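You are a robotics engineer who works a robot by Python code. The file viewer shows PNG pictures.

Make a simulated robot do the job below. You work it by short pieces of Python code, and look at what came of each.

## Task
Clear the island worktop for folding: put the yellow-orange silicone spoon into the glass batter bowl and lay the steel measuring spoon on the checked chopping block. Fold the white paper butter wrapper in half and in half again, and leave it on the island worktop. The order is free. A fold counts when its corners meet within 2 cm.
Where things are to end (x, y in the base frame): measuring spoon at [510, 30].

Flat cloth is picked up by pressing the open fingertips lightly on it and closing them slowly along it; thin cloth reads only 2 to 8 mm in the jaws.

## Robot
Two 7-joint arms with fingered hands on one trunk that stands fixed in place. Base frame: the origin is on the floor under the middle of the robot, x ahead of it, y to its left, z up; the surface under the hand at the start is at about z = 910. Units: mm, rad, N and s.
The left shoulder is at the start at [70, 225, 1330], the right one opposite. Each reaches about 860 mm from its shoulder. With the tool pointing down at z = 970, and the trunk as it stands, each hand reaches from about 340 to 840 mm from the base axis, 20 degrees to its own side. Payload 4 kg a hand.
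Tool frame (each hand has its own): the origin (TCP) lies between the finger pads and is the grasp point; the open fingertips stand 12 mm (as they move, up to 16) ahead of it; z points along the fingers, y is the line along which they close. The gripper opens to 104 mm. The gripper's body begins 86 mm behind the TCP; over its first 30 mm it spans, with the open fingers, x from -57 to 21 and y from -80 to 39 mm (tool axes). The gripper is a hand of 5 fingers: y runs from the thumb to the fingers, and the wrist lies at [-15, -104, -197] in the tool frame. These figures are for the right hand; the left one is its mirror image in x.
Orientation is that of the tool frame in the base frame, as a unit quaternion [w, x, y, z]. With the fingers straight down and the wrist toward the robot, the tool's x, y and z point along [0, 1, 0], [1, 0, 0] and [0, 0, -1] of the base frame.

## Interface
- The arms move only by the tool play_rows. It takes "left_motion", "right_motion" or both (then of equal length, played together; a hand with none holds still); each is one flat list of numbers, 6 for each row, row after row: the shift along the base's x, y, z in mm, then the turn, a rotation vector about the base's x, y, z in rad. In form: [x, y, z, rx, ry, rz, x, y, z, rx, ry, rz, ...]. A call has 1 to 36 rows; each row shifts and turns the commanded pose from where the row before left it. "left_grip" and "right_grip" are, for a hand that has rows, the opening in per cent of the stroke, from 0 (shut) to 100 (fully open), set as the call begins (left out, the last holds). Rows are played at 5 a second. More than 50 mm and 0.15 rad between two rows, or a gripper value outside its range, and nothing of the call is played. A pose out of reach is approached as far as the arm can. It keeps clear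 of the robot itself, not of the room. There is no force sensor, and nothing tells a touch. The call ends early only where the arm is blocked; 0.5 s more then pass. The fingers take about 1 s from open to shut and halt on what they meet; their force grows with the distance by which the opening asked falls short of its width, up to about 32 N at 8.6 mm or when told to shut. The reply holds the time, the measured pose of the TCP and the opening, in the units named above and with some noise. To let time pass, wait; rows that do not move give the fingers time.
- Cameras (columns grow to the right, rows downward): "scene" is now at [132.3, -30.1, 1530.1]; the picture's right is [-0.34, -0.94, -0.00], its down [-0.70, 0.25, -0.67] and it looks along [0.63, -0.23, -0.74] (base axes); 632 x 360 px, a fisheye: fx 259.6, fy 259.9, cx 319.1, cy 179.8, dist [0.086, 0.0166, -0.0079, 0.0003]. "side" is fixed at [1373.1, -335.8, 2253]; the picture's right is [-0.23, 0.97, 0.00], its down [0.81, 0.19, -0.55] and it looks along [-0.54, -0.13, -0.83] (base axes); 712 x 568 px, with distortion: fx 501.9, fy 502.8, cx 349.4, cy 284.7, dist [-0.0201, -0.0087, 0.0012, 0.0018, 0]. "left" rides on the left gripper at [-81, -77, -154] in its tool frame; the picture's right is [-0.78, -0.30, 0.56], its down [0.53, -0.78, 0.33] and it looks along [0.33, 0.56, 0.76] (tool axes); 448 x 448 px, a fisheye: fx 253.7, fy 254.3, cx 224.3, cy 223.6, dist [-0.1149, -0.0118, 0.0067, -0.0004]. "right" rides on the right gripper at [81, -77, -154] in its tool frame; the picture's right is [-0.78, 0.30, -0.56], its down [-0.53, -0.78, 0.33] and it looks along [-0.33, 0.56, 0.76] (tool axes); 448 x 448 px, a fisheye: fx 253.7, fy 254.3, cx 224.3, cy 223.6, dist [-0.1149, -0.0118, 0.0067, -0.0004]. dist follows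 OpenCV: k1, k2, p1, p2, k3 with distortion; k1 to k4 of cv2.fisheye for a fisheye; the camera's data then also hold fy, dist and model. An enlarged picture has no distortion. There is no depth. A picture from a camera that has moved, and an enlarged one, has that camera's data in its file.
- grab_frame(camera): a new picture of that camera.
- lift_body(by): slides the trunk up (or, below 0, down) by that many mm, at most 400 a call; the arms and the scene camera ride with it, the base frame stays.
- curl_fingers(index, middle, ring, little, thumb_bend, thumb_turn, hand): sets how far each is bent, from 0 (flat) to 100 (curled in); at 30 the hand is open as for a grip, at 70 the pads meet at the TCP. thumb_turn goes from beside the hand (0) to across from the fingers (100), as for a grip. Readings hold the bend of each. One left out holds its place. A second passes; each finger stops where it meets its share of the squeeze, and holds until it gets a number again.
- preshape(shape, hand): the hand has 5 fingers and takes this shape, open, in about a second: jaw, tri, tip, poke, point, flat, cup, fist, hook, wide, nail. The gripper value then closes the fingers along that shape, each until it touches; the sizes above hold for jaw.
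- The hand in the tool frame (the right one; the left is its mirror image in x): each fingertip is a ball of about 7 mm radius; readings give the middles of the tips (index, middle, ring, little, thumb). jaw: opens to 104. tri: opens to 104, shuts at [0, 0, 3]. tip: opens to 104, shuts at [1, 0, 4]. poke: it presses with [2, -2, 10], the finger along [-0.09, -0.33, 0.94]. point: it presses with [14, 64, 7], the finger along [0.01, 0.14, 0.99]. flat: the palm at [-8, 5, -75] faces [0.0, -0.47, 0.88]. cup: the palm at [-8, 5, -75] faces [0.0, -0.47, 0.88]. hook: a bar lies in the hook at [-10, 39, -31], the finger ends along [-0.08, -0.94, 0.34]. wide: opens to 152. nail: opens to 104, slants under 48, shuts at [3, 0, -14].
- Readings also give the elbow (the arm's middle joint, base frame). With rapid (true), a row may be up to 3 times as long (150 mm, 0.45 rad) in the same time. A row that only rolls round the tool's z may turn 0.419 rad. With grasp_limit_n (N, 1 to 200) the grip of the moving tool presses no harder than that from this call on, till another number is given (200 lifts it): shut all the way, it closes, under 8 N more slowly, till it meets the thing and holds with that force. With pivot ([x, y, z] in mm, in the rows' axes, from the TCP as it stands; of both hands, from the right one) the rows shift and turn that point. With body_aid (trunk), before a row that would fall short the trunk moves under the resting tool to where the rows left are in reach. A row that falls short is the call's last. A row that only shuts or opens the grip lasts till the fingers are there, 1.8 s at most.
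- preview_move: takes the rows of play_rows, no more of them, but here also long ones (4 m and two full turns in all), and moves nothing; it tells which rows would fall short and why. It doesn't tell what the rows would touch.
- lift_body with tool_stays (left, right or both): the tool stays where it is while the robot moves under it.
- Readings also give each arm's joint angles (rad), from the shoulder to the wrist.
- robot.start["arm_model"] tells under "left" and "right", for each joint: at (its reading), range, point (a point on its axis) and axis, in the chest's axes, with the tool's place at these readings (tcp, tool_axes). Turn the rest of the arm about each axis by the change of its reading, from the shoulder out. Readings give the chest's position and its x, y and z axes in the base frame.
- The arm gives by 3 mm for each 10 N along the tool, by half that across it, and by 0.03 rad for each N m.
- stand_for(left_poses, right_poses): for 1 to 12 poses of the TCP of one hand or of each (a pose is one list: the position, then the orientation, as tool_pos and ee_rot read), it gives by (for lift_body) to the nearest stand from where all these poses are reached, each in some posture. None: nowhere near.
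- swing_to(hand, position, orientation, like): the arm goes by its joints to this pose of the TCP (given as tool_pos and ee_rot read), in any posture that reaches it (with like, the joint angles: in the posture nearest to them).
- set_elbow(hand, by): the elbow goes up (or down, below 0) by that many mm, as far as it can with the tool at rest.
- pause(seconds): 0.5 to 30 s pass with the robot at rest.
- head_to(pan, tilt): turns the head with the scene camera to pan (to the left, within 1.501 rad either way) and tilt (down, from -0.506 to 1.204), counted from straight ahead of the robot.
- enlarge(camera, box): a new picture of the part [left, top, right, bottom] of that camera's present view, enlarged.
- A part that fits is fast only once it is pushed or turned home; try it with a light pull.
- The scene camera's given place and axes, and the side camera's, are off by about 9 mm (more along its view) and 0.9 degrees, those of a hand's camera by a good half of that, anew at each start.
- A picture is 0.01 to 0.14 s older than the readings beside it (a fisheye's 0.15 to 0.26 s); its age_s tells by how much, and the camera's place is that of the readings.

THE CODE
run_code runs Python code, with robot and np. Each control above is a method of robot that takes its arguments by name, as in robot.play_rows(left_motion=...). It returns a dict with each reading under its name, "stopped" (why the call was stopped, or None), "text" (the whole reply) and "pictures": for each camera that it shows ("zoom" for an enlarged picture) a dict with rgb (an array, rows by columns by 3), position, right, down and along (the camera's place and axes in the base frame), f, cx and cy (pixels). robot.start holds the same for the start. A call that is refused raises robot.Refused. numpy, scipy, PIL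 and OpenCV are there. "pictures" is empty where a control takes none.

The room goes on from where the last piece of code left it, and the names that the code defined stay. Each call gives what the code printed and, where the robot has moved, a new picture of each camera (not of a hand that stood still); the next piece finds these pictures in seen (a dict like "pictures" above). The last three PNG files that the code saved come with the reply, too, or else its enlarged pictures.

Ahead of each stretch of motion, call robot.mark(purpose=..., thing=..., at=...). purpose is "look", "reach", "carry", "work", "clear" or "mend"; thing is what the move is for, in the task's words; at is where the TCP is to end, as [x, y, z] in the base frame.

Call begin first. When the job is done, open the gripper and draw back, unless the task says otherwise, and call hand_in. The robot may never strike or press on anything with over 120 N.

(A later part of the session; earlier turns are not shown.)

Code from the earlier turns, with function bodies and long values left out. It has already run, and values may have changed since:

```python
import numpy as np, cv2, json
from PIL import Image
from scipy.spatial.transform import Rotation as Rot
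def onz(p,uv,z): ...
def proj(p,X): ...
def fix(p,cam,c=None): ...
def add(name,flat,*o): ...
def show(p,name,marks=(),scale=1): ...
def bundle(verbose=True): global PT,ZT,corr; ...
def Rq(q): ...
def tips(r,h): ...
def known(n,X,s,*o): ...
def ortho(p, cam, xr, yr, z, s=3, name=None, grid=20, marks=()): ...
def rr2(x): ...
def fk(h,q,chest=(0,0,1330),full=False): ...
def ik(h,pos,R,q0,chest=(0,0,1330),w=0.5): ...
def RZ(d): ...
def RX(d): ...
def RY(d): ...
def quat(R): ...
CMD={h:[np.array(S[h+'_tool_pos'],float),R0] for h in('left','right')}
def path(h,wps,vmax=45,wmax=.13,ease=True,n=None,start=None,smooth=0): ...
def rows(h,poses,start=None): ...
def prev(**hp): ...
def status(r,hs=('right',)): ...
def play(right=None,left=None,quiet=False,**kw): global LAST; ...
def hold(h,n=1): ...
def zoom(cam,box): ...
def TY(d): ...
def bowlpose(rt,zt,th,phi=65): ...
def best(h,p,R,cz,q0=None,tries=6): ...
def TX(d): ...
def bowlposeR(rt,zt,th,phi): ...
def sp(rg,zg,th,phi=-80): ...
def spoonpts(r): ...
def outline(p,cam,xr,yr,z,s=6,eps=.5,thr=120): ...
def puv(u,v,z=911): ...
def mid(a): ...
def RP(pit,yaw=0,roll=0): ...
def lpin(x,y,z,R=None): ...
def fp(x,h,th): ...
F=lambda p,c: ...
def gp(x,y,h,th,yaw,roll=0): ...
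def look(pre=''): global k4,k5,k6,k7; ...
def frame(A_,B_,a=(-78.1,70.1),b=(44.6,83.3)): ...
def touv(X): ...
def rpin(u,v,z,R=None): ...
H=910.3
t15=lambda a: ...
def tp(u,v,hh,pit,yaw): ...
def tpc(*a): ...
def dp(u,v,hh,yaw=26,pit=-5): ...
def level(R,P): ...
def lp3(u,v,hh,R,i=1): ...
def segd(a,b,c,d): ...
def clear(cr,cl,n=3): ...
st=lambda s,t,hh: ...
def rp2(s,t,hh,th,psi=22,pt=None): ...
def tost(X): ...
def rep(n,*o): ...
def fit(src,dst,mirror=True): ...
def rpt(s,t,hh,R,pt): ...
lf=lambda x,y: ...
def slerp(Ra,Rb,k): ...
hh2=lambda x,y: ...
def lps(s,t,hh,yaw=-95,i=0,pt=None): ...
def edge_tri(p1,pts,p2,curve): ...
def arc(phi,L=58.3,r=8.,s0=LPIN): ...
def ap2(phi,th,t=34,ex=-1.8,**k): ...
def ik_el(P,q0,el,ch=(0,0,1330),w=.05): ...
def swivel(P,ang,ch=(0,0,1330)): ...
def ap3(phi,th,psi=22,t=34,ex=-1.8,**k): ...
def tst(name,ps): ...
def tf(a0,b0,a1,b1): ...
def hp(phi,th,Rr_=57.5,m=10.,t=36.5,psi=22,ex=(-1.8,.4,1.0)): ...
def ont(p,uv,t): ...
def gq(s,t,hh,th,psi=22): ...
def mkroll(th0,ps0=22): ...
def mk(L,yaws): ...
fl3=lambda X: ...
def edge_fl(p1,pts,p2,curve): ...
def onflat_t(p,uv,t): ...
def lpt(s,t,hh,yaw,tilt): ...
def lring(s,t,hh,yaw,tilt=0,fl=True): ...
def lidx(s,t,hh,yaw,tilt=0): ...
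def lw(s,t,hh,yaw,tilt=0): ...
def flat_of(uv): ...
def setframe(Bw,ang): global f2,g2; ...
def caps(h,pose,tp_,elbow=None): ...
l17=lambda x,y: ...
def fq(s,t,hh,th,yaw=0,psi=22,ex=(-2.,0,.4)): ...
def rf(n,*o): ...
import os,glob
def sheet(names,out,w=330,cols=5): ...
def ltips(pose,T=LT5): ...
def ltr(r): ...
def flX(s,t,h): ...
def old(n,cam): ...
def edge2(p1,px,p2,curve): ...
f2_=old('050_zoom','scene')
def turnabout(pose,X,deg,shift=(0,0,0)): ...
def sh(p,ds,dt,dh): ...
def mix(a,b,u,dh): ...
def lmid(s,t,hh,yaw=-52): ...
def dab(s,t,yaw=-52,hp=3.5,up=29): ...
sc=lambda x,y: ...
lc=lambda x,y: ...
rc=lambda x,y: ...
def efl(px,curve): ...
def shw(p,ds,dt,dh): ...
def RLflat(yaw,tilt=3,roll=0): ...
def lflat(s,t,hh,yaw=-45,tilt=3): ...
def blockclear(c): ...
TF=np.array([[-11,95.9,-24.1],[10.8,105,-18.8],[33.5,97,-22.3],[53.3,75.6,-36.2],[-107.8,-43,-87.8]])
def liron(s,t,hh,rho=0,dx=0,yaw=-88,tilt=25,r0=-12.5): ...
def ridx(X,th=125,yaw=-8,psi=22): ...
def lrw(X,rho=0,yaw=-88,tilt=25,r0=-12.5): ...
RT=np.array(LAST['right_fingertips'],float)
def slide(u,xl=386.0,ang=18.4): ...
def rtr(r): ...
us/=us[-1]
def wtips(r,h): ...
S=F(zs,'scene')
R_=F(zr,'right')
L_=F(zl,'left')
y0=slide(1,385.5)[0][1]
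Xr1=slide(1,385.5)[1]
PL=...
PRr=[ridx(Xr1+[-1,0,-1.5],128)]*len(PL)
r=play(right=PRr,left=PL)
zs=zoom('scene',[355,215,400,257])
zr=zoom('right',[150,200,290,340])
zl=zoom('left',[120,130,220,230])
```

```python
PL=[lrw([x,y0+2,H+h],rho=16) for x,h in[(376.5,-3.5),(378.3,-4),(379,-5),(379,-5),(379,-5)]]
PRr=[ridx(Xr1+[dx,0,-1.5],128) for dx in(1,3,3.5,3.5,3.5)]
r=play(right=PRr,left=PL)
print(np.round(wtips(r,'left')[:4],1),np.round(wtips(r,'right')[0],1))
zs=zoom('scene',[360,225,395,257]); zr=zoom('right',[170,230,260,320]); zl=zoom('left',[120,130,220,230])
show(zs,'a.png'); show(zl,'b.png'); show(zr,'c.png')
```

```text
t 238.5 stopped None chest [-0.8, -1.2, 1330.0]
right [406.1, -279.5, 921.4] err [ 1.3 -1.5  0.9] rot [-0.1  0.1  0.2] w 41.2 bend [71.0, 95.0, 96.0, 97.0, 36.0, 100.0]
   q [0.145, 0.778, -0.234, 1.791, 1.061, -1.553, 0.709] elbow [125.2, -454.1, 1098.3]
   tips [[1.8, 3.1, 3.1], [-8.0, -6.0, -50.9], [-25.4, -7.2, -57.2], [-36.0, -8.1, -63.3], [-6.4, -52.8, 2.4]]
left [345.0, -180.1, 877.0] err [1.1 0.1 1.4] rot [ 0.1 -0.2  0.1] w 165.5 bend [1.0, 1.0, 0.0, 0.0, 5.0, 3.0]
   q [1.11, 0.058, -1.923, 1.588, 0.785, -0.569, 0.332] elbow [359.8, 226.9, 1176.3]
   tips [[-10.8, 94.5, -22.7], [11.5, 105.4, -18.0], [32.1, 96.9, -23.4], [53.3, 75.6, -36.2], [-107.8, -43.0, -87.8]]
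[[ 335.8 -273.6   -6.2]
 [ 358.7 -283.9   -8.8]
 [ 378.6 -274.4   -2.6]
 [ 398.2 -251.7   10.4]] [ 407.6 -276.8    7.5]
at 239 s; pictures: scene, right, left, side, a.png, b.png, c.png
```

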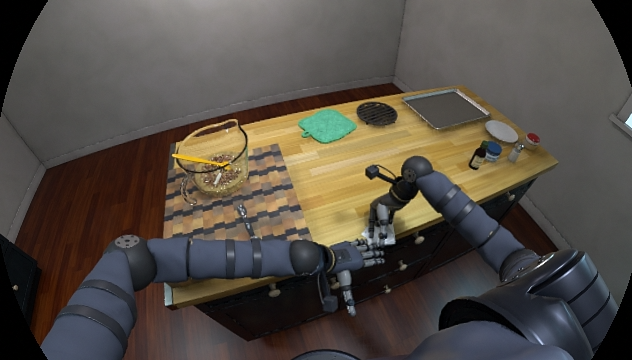

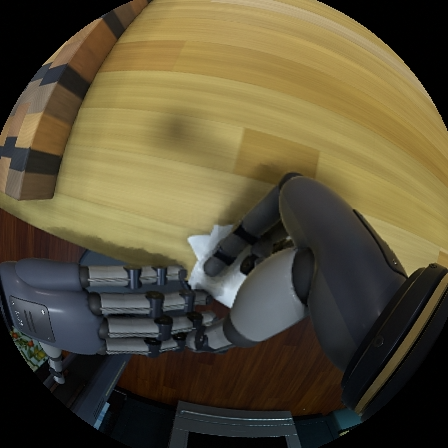

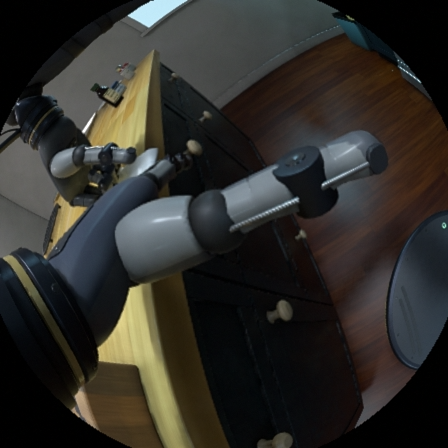

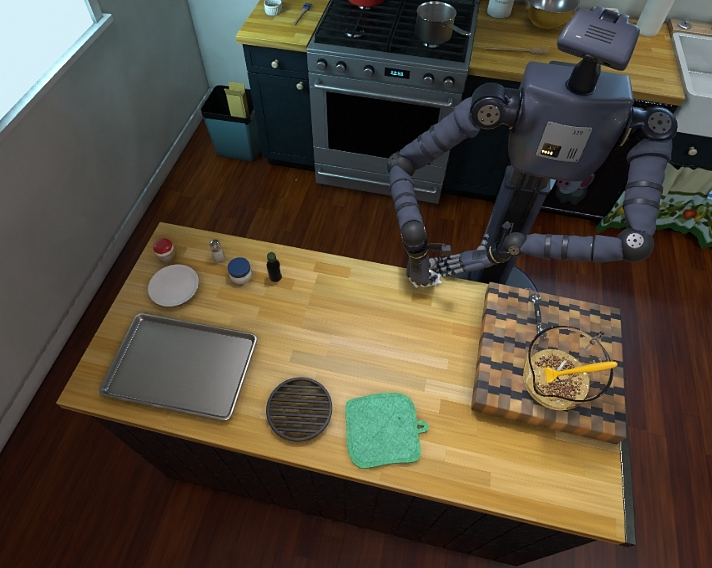

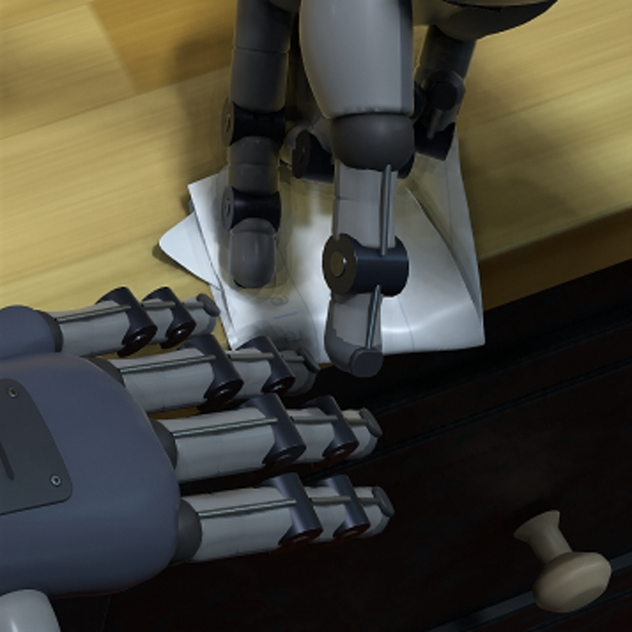

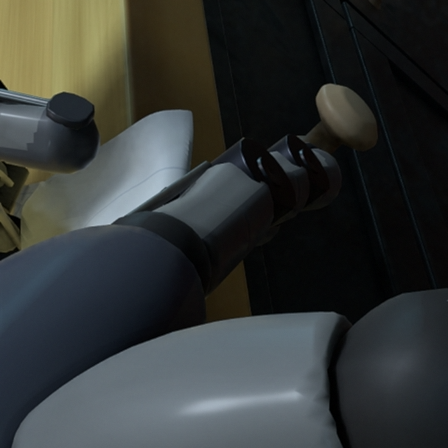

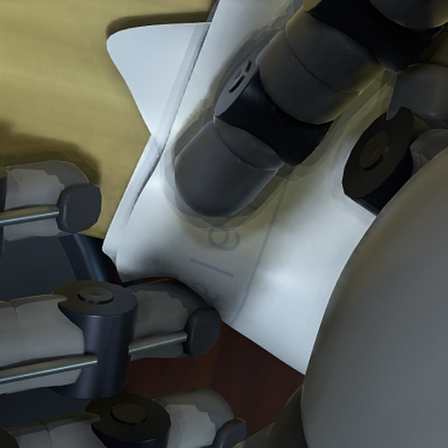

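```python
PL=path('left',[lrw([374,y0+3,H+3],rho=16),lrw([370,y0+15,H+22],rho=14),lrw([362,y0+58,H+46],rho=10)],vmax=13,smooth=.4)
Xs=Xr1+[3.5,0,0]
PRr=[ridx(Xs+[0,0,-1],128)]*2+[ridx(Xs+[dx,0,0],128) for dx in(3,11,22,33,43,49,51)]
PRr+=[ridx(Xs+[51,0,5],128),ridx(Xs+[50,0,15],128),ridx(Xs+[51,-1,29],129)]
PRr+=path('right',[ridx(Xs+[66,-12,46],131),ridx(Xs+[130,-46,60],138)],vmax=26,smooth=.5,start=PRr[-1])
PRr+=[PRr[-1]]
n=len(PRr); PL=PL+[PL[-1]]*(n-len(PL))
print(n,min(clear(caps('right',b,RT),caps('left',a,TF))[0] for a,b in zip(PL,PRr)),min(blockclear(caps('left',a,TF,elbow=[350,240,1180])) for a in PL))
print(robot.preview_move(right_motion=rows('right',PRr),left_motion=rows('left',PL))['text'][:40])
robot.mark(purpose='carry',thing='white paper butter wrapper',at=[float(v) for v in PRr[8][0]])
r=play(right=PRr,left=PL)
zs=zoom('scene',[355,205,392,240]); zd=zoom('side',[412,271,452,303]); zr=zoom('right',[135,262,235,342])
show(zs,'a.png'); show(zd,'b.png'); show(zr,'c.png',scale=2)
```

```text
19 (9, 'tht', 'f2t') (50, 'palm2')
every row is in reach
left fingertips at
t 242.5 stopped None chest [0.2, -0.2, 1329.6]
right [537.3, -324.2, 983.4] err [ 1.5 -0.1  1. ] rot [0.3 0.1 0.1] w 43.8 bend [70.0, 95.0, 96.0, 97.0, 36.0, 100.0]
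   q [0.789, 0.614, -0.415, 1.058, 1.063, -1.808, 0.469] elbow [279.2, -408.7, 1150.6]
   tips [[1.3, 5.0, 3.6], [-8.1, -5.5, -50.5], [-25.4, -7.2, -57.2], [-36.0, -8.1, -63.3], [-6.4, -52.8, 2.4]]
left [325.8, -124.8, 930.1] err [ 1.8 -0.6 -0.3] rot [-0.3  0.1 -0.2] w 165.5 bend [1.0, 1.0, 1.0, 0.0, 5.0, 3.0]
   q [1.248, 0.236, -1.925, 1.85, 0.955, -0.578, 0.33] elbow [376.4, 285.6, 1222.0]
   tips [[-10.8, 94.5, -22.7], [11.5, 105.4, -18.0], [32.9, 96.9, -23.8], [53.3, 75.6, -36.2], [-107.8, -43.0, -87.8]]
at 242 s; pictures: scene, right, left, side, a.png, b.png, c.png
```

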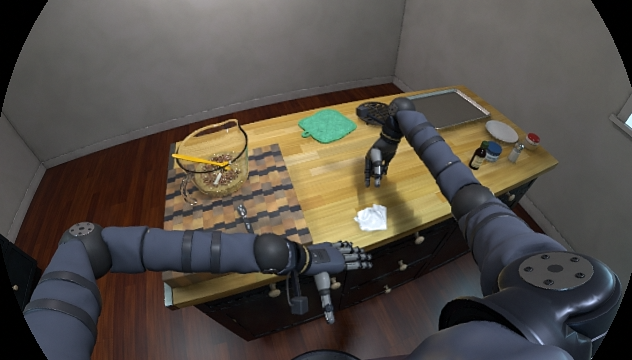

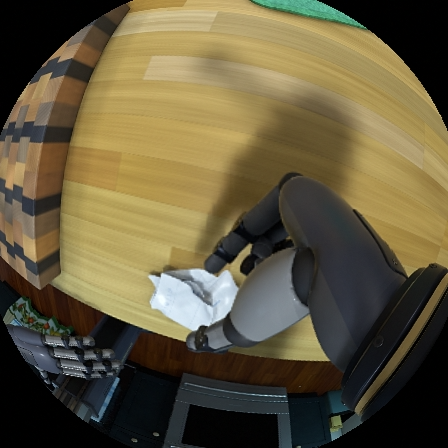

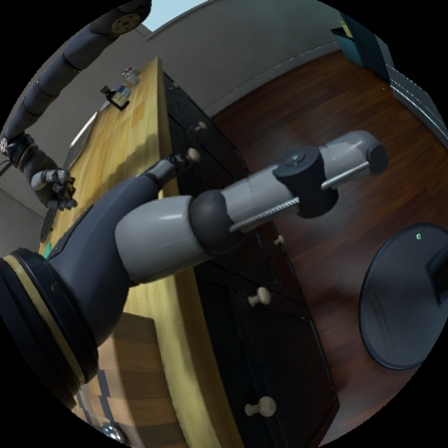

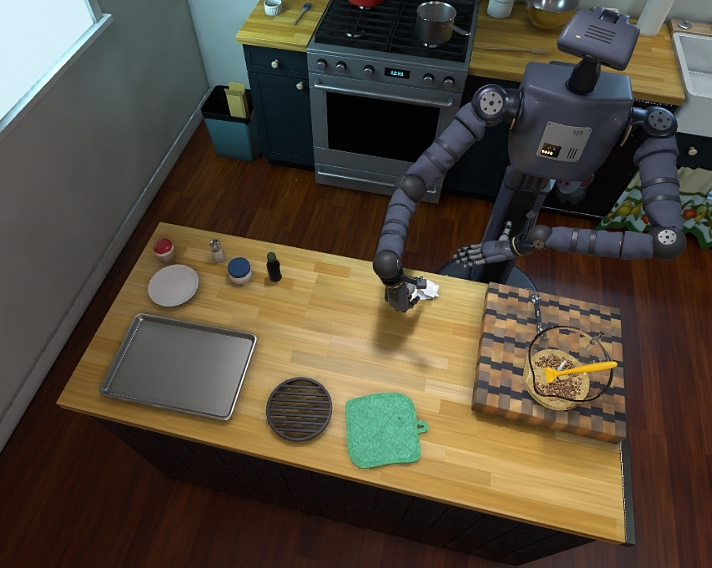

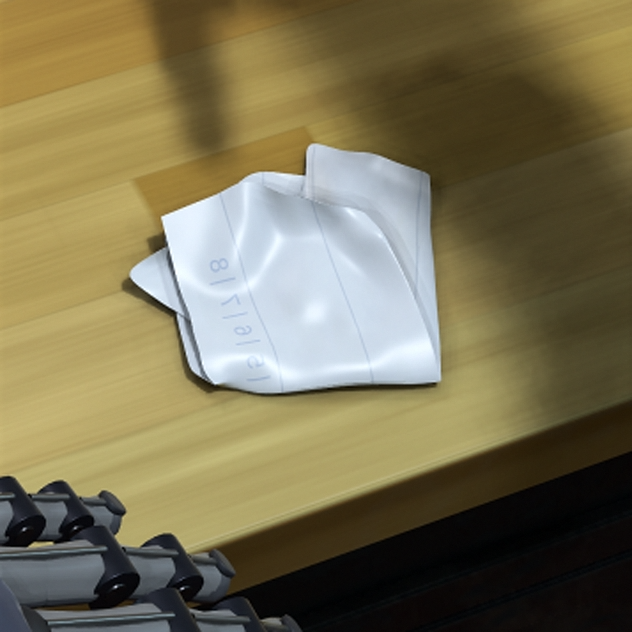

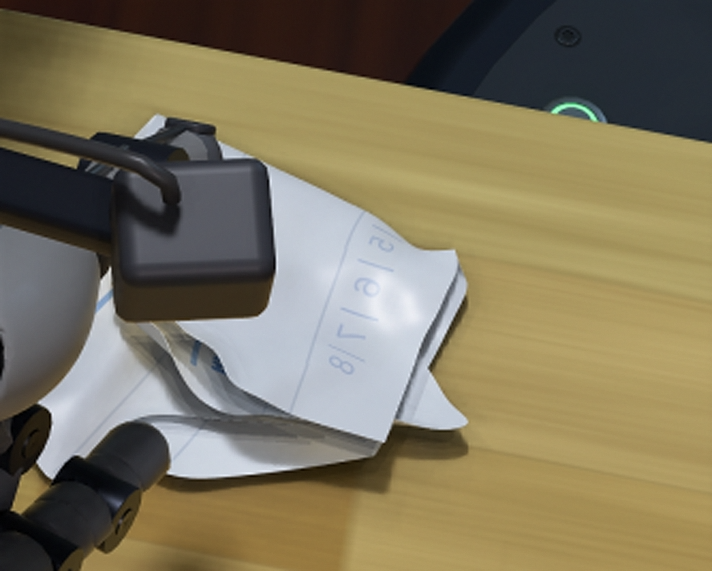

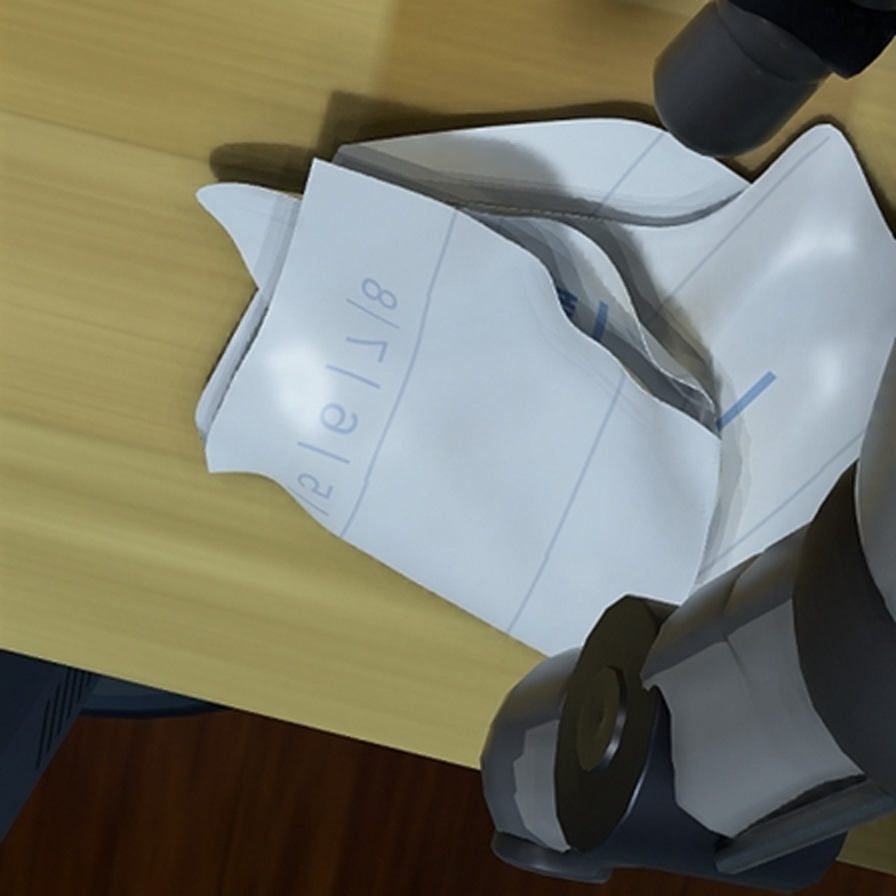

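```python
S=F(zs,'scene'); R_=F(zr,'right'); D_=F(zd,'side')
A=rep('A',(S,(161,217)),(D_,(386,441)),(R_,(314/2,157/2)))
B=rep('B',(D_,(376,456)),(R_,(340/2,146/2)))
Tp=rep('tip',(S,(130,274)),(D_,(468,424)),(R_,(196/2,191/2)))
rep('line front',(S,(220,194)),(D_,(291,413)),(R_,(457/2,208/2)))
rep('8',(S,(219,265)),(D_,(342,364)),(R_,(380/2,294/2)))
rep('6',(S,(243,332)),(D_,(366,288)),(R_,(338/2,417/2)))
rep('round line',(S,(264,173)),(R_,(662/2,131/2)))
for h in(0,2,4,6): print(h,np.round(onz(D_,(376,456),H+h),1),np.round(onz(R_,(170,73),H+h),1),np.round(np.linalg.norm(A-onz(R_,(170,73),H+h)),1))
r2=zoom('right',[158,262,198,292]); d2=zoom('side',[424,290,440,303]); s2=zoom('scene',[354,210,370,226])
show(r2,'a.png',scale=2); show(d2,'b.png'); show(s2,'c.png')
```

```text
A [ 490.2 -272.1  923.3] sth [56.2 72.9 13. ] [0.6, 1.1, 1.2]
B [ 489.1 -273.1  915.7] sth [55.1 71.9  5.4] [0.9, 0.9]
tip [ 477.8 -255.9  917. ] sth [43.8 89.1  6.7] [0.8, 0.9, 1.0]
line front [ 489.9 -292.2  926.5] sth [55.9 52.8 16.2] [0.6, 1.1, 1.2]
8 [ 470.2 -283.2  918.5] sth [36.2 61.8  8.2] [0.5, 1.0, 1.0]
6 [ 447.6 -280.6  914.8] sth [13.6 64.4  4.5] [0.6, 0.7, 0.8]
round line [ 501.4 -315.8  911.8] sth [67.4 29.2  1.5] [0.6, 0.6]
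0 [ 484.6 -272.3  910.3] [ 487.  -272.5  910.3] 13.4
2 [ 485.9 -272.4  912.3] [ 488.1 -272.9  912.3] 11.2
4 [ 487.2 -272.5  914.3] [ 489.2 -273.4  914.3] 9.2
6 [ 488.5 -272.6  916.3] [ 490.3 -273.8  916.3] 7.2
at 242 s; pictures: a.png, b.png, c.png
```

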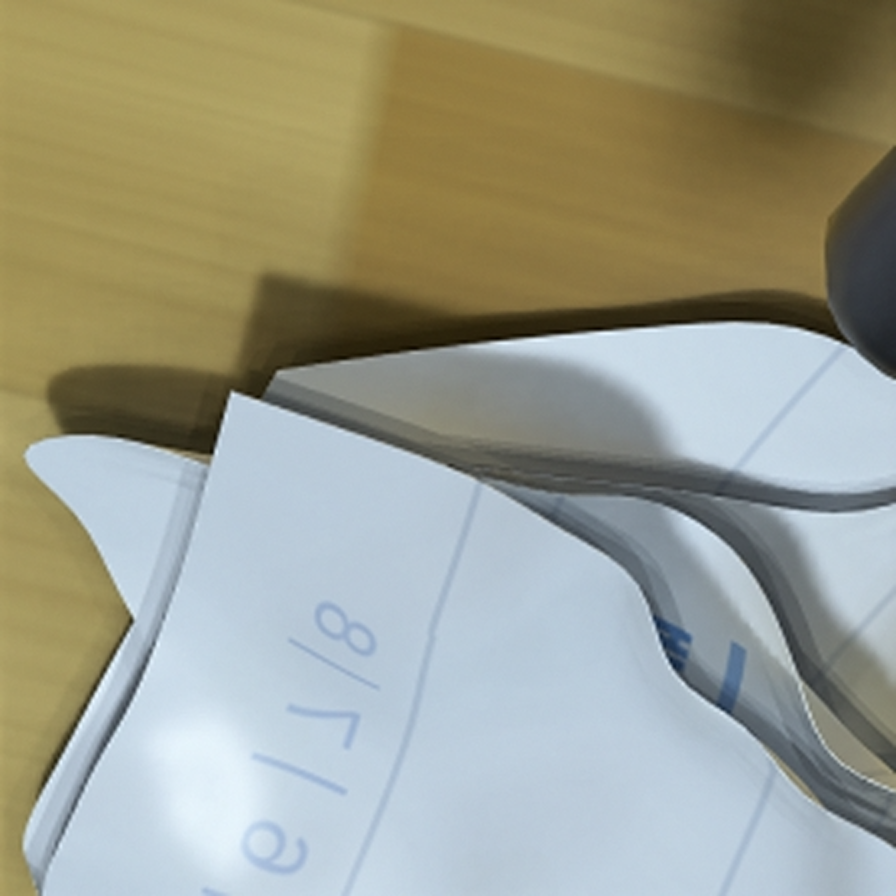

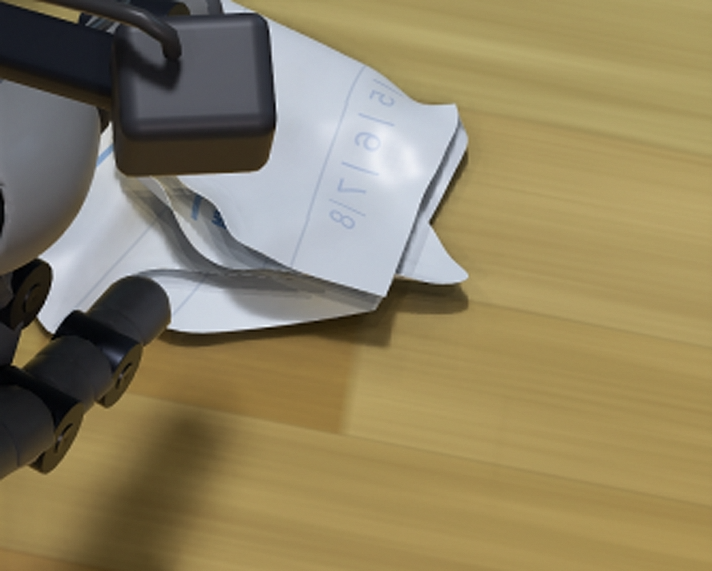

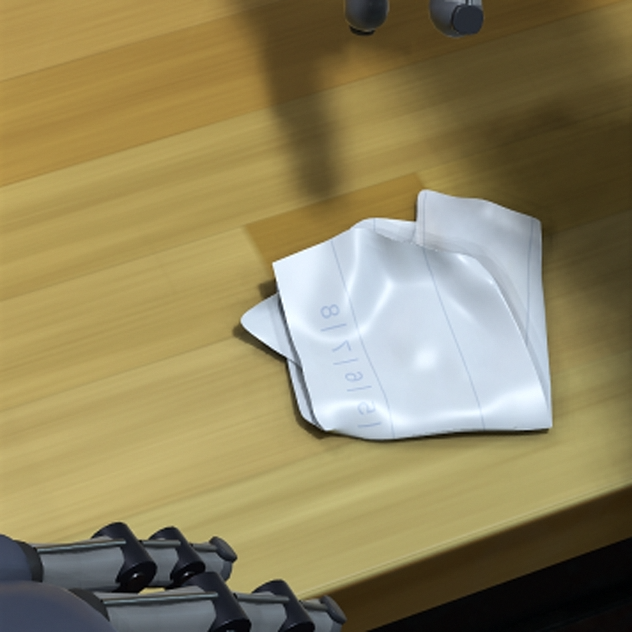

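```python
R2=F(r2,'right'); rc=lambda x,y:(x/2,y/2)
# material distances on the flat sheet
fp=lambda uv:onz(f2_,uv,H+.3)
Df,Tf,Lf_=fp((297,480)),fp((385,509)),fp((263,450))
dDT,dDL,dTL=[np.linalg.norm(a-b) for a,b in((Df,Tf),(Df,Lf_),(Tf,Lf_))]; print('D-tip',dDT,'D-line',dDL,'tip-line',dTL)
# C on the flap: earlier free state (picture at 228 s)
zs_=[z for z in sorted(glob.glob('pics/7[45]*_zoom.json'))]; 
o=old('751_zoom','right'); print(o['f'],o['rgb'].shape)
Image.fromarray(o['rgb']).save('a.png')
for h in(3,6):
    c=onz(o,rc(410,329),H+h+1); l=onz(o,rc(695,272),H+h); b=onz(o,rc(252,219),H+3); dCL=np.linalg.norm(c-l)
    l2_=onz(R2,rc(722,494),H+h); e=onz(R2,rc(520,477),H+h)-l2_; Cn=l2_+e/np.linalg.norm(e)*dCL; Bn=onz(R2,rc(278,370),H+4)
    print('h',h,'C-line',round(dCL,1),'old B-C',round(np.linalg.norm(c-b),1),'C',np.round(Cn-[0,0,H],1),'B-C',round(np.linalg.norm(Cn-Bn),1),'A-C',round(np.linalg.norm(Cn-A),1),'pix',proj(R2,Cn)*2)
from scipy.optimize import least_squares
for hl in(9,12):
    Ln=onz(R2,rc(558,497),H+hl)
    for hd,k in((8,1),(12,1),(12,.93)):
        f=lambda p:[np.linalg.norm([*p,H+hd]-Tp)-dDT*k,np.linalg.norm([*p,H+hd]-Ln)-dDL*k]
        Dn=np.array([*least_squares(f,[480,-285]).x,H+hd]); print(hl,hd,k,'tip-line',round(np.linalg.norm(Tp-Ln),1),'D',np.round(Dn-[0,0,H],1),[round(np.linalg.norm(Dn-X),1) for X in(A,Bn,Cn)])
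```

```text
D-tip 29.06040696751567 D-line 15.310837716628606 tip-line 42.80858870433481
1591.7 (448, 448, 3)
h 3 C-line 24.1 old B-C 15.6 C [ 483.4 -285.4    3. ] B-C 13.3 A-C 18.0 pix [[416.7 468.3]]
h 6 C-line 23.8 old B-C 16.1 C [ 485.1 -285.9    6. ] B-C 13.3 A-C 16.3 pix [[416.9 468.3]]
9 8 1 tip-line 42.6 D [ 478.4 -285.     8. ] [np.float64(18.2), np.float64(16.4), np.float64(7.1)]
9 12 1 tip-line 42.6 D [ 479.7 -284.4   12. ] [np.float64(16.3), np.float64(16.7), np.float64(8.2)]
9 12 0.93 tip-line 42.6 D [ 484.  -282.8   12. ] [np.float64(12.4), np.float64(13.4), np.float64(6.9)]
12 8 1 tip-line 43.6 D [ 482.1 -284.6    8. ] [np.float64(15.8), np.float64(13.9), np.float64(3.8)]
12 12 1 tip-line 43.6 D [ 481.7 -284.2   12. ] [np.float64(14.8), np.float64(15.4), np.float64(7.1)]
12 12 0.93 tip-line 43.6 D [ 485.  -282.8   12. ] [np.float64(11.9), np.float64(13.0), np.float64(6.8)]
at 242 s; pictures: a.png
```

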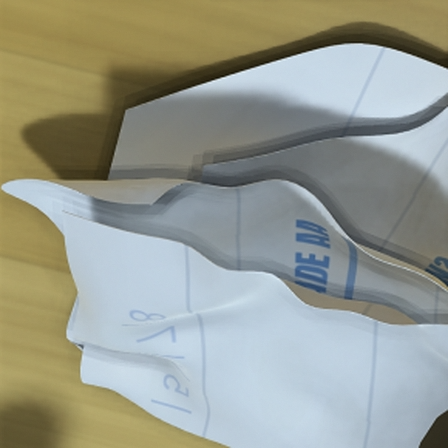

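```python
A2=onz(R2,rc(231,391),H+13); print(np.round(A2-[0,0,H],1),[round(np.linalg.norm(A2-X),1) for X in(Bn,Cn,Dn)])
pr=tuple(CMD['right']); pl=tuple(CMD['left'])
PRr=path('right',[(pr[0]+[0,-5,50],RY(-6)*pr[1]),(pr[0]+[-45,-70,135],RY(-30)*pr[1])],vmax=30,smooth=.6)
PL=path('left',[(pl[0]+[0,25,60],pl[1]),(pl[0]+[15,110,150],RZ(20)*pl[1])],n=len(PRr),smooth=.6)
print(len(PRr),robot.preview_move(right_motion=rows('right',PRr),left_motion=rows('left',PL))['text'][:200])
TO=np.array([[-6,59,3],[11,59,4],[28,60,0],[43,57,-19],[0,-60,2.]])
print([blockclear(caps('left',a,TO,elbow=[350,300,1220])) for a in PL])
```

```text
[ 491.6 -272.2   13. ] [np.float64(9.4), np.float64(16.6), np.float64(12.4)]
7 every row is in reach
left fingertips at the last pose, as now bent (base frame): [[365.0, -105.0, 1108.0], [390.0, -107.0, 1103.0], [407.0, -91.0, 1106.0], [418.0, -63.0, 1117.0], [225.0, -10.0, 1170
[(63, 'f3'), (67, 'f3t'), (69, 'f3t'), (74, 'f2t'), (88, 'f2t'), (103, 'f2t'), (110, 'f2t')]
at 242 s; pictures: scene, side
```

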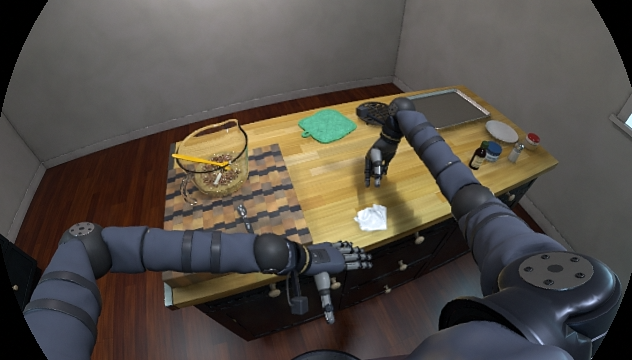

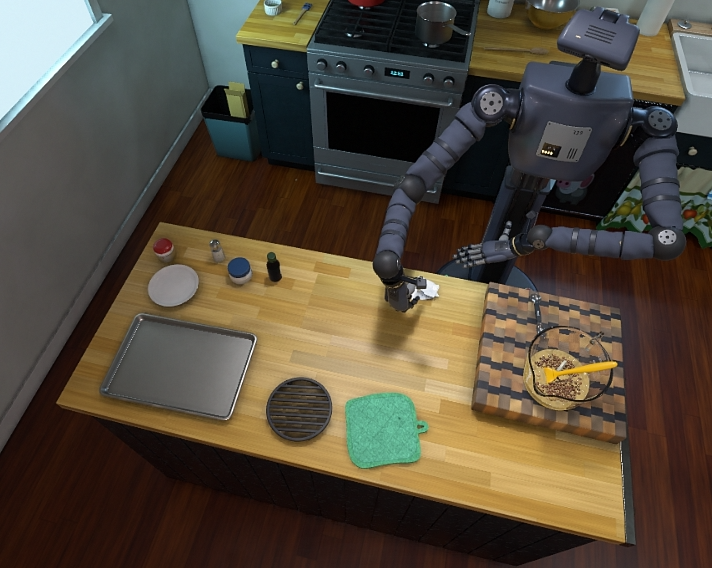

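```python
robot.mark(purpose='clear',thing='white paper butter wrapper',at=[float(v) for v in PRr[-1][0]])
r=play(right=PRr+[PRr[-1]],left=PL+[PL[-1]],right_grip=100,left_grip=100,grasp_limit_n=200)
s3=zoom('scene',[354,203,390,236]); d3=zoom('side',[412,278,444,304]); d4=zoom('side',[465,275,640,445])
show(s3,'a.png'); show(d3,'b.png'); show(d4,'c.png')
```

```text
t 244.4 stopped None chest [1.0, -0.3, 1330.0]
right [492.1, -395.2, 1117.2] err [ 1.3 -1.1 -0.2] rot [-0.1 -0.   0.4] w 97.3 bend [30.0, 93.0, 95.0, 96.0, 35.0, 97.0]
   q [0.41, 1.026, 0.0, 1.698, 1.351, -1.597, 0.503] elbow [154.2, -506.4, 1181.3]
   tips [[-0.2, 58.2, 2.8], [-8.2, -4.0, -47.0], [-25.5, -6.6, -55.4], [-36.1, -8.6, -62.1], [-0.1, -59.1, 0.9]]
left [339.2, -15.5, 1080.4] err [ 0.2 -1.3 -0. ] rot [-0.2 -0.1 -0. ] w 96.2 bend [31.0, 30.0, 30.0, 31.0, 30.0, 97.0]
   q [1.491, 0.648, -1.724, 2.353, 0.977, -0.869, 0.714] elbow [342.5, 409.2, 1304.4]
   tips [[-6.0, 59.1, 3.8], [10.9, 58.7, 3.9], [26.5, 60.7, 0.1], [42.6, 56.8, -18.3], [0.8, -59.8, 2.3]]
at 245 s; pictures: scene, right, left, side, a.png, b.png, c.png
```

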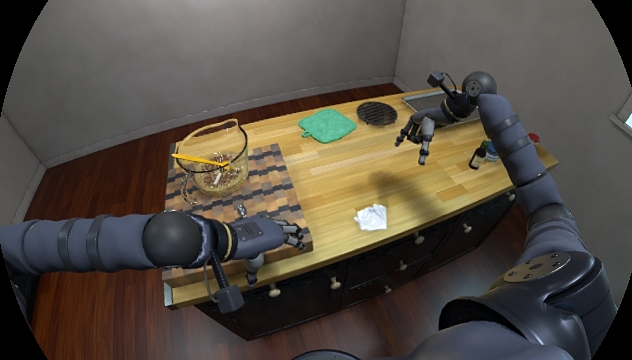

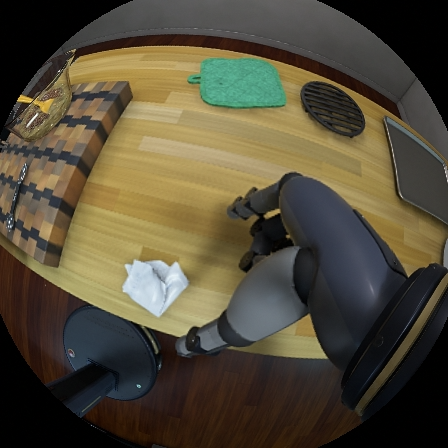

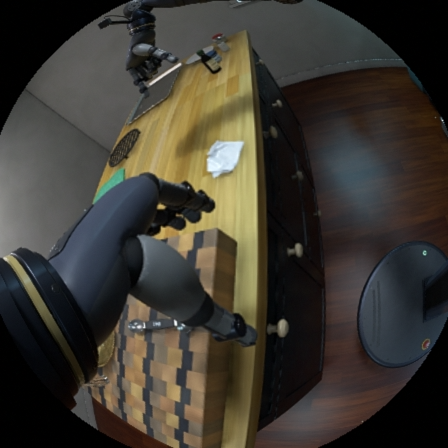

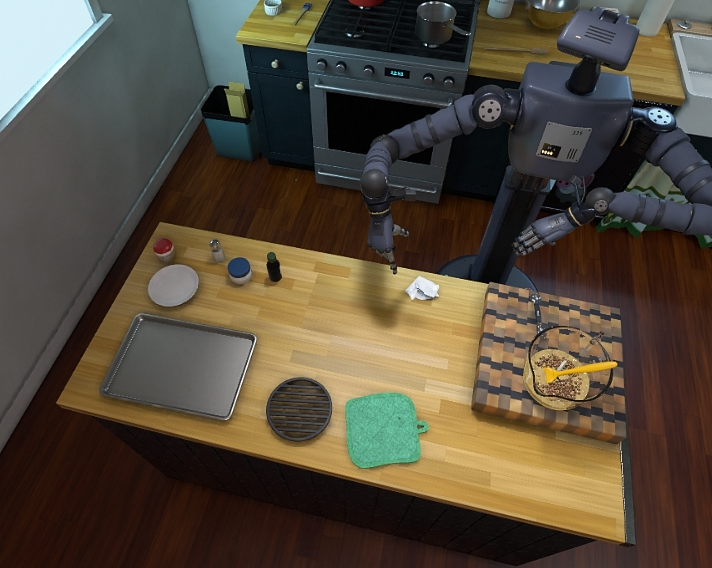

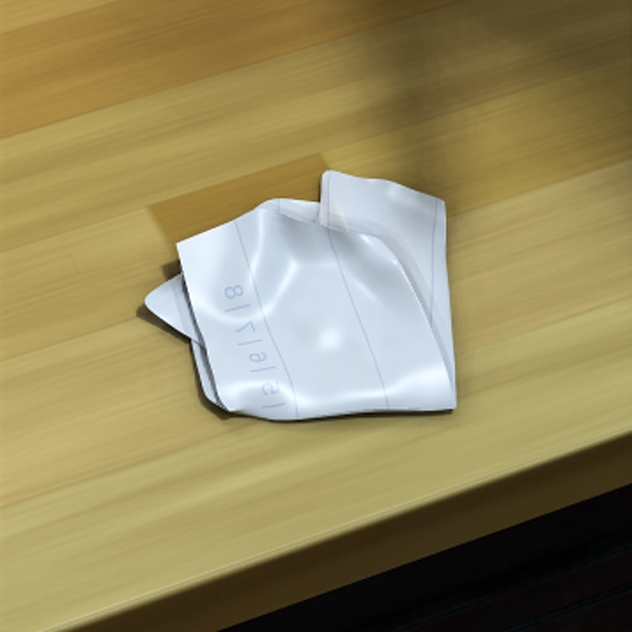

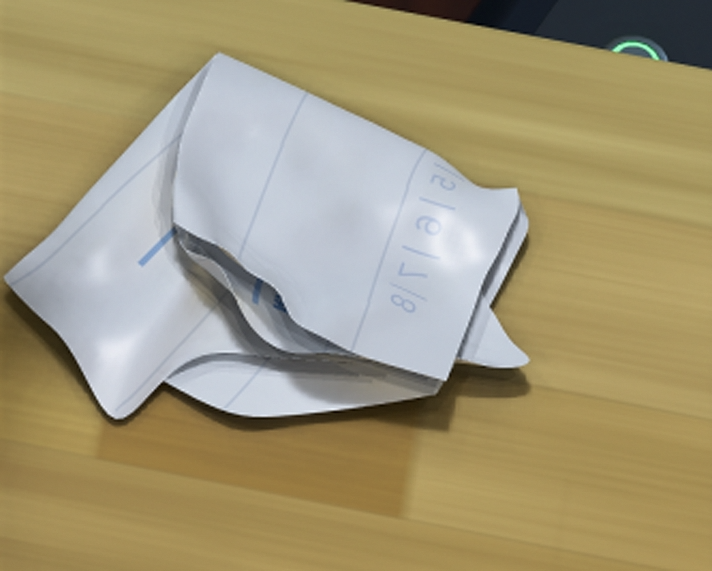

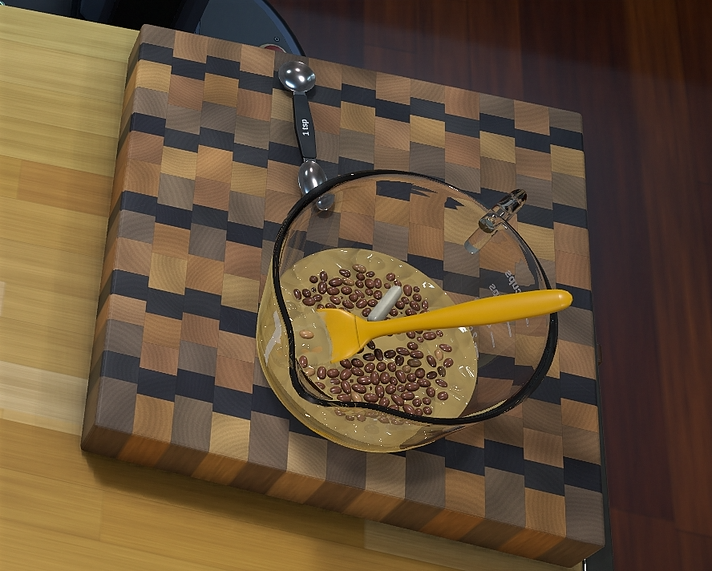

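```python
l3=zoom('left',[200,136,248,184]); r3=zoom('right',[118,252,192,322])
show(l3,'a.png',scale=2); show(r3,'b.png',scale=2)
S3=F(s3,'scene'); D3=F(d3,'side'); D4=F(d4,'side')
A3=rep('A',(S3,(177,244)),(D3,(447,380)))
print('B',np.round(onz(D3,(437,393),H+4),1))
e1,e2=onz(D4,(296,57),975),onz(D4,(317,203),975); print('spoon ends',np.round(e1),np.round(e2),'middle',np.round((e1+e2)/2))
print(proj(F(l3,'left'),np.array([A,Bn,Cn,Dn]))*2)
```

```text
A [ 489.6 -272.1  924.2] sth [55.6 72.9 13.9] [0.5, 0.5]
B [ 486.9 -272.7  914.3]
spoon ends [434.  23. 975.] [583.  44. 975.] middle [509.  33. 975.]
[[236.1 616.7]
 [276.7 640.8]
 [297.8 559.1]
 [274.1 552.6]]
at 247 s; pictures: a.png, b.png
```

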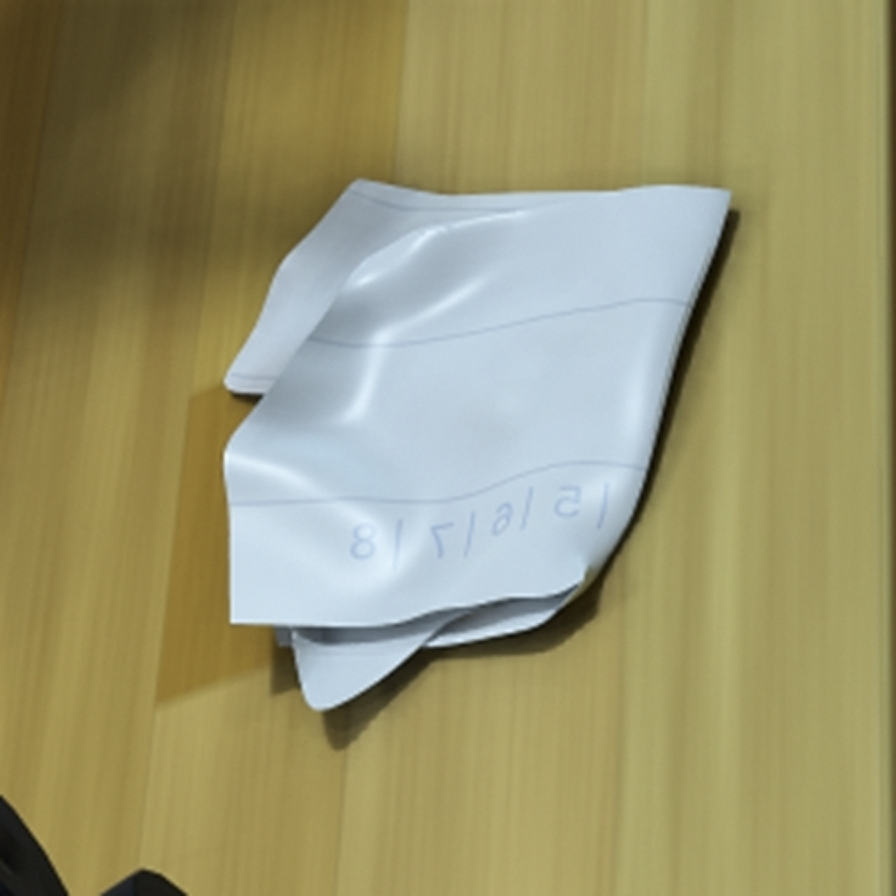

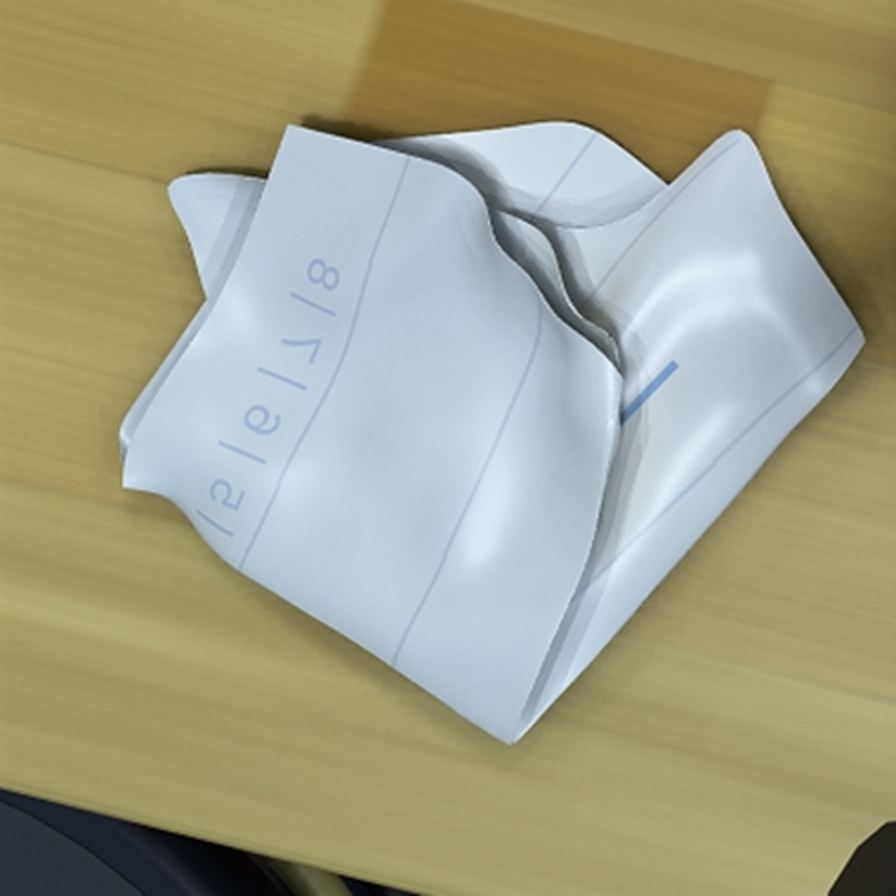

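Request:
hand_in()

```text
Handed in.
```

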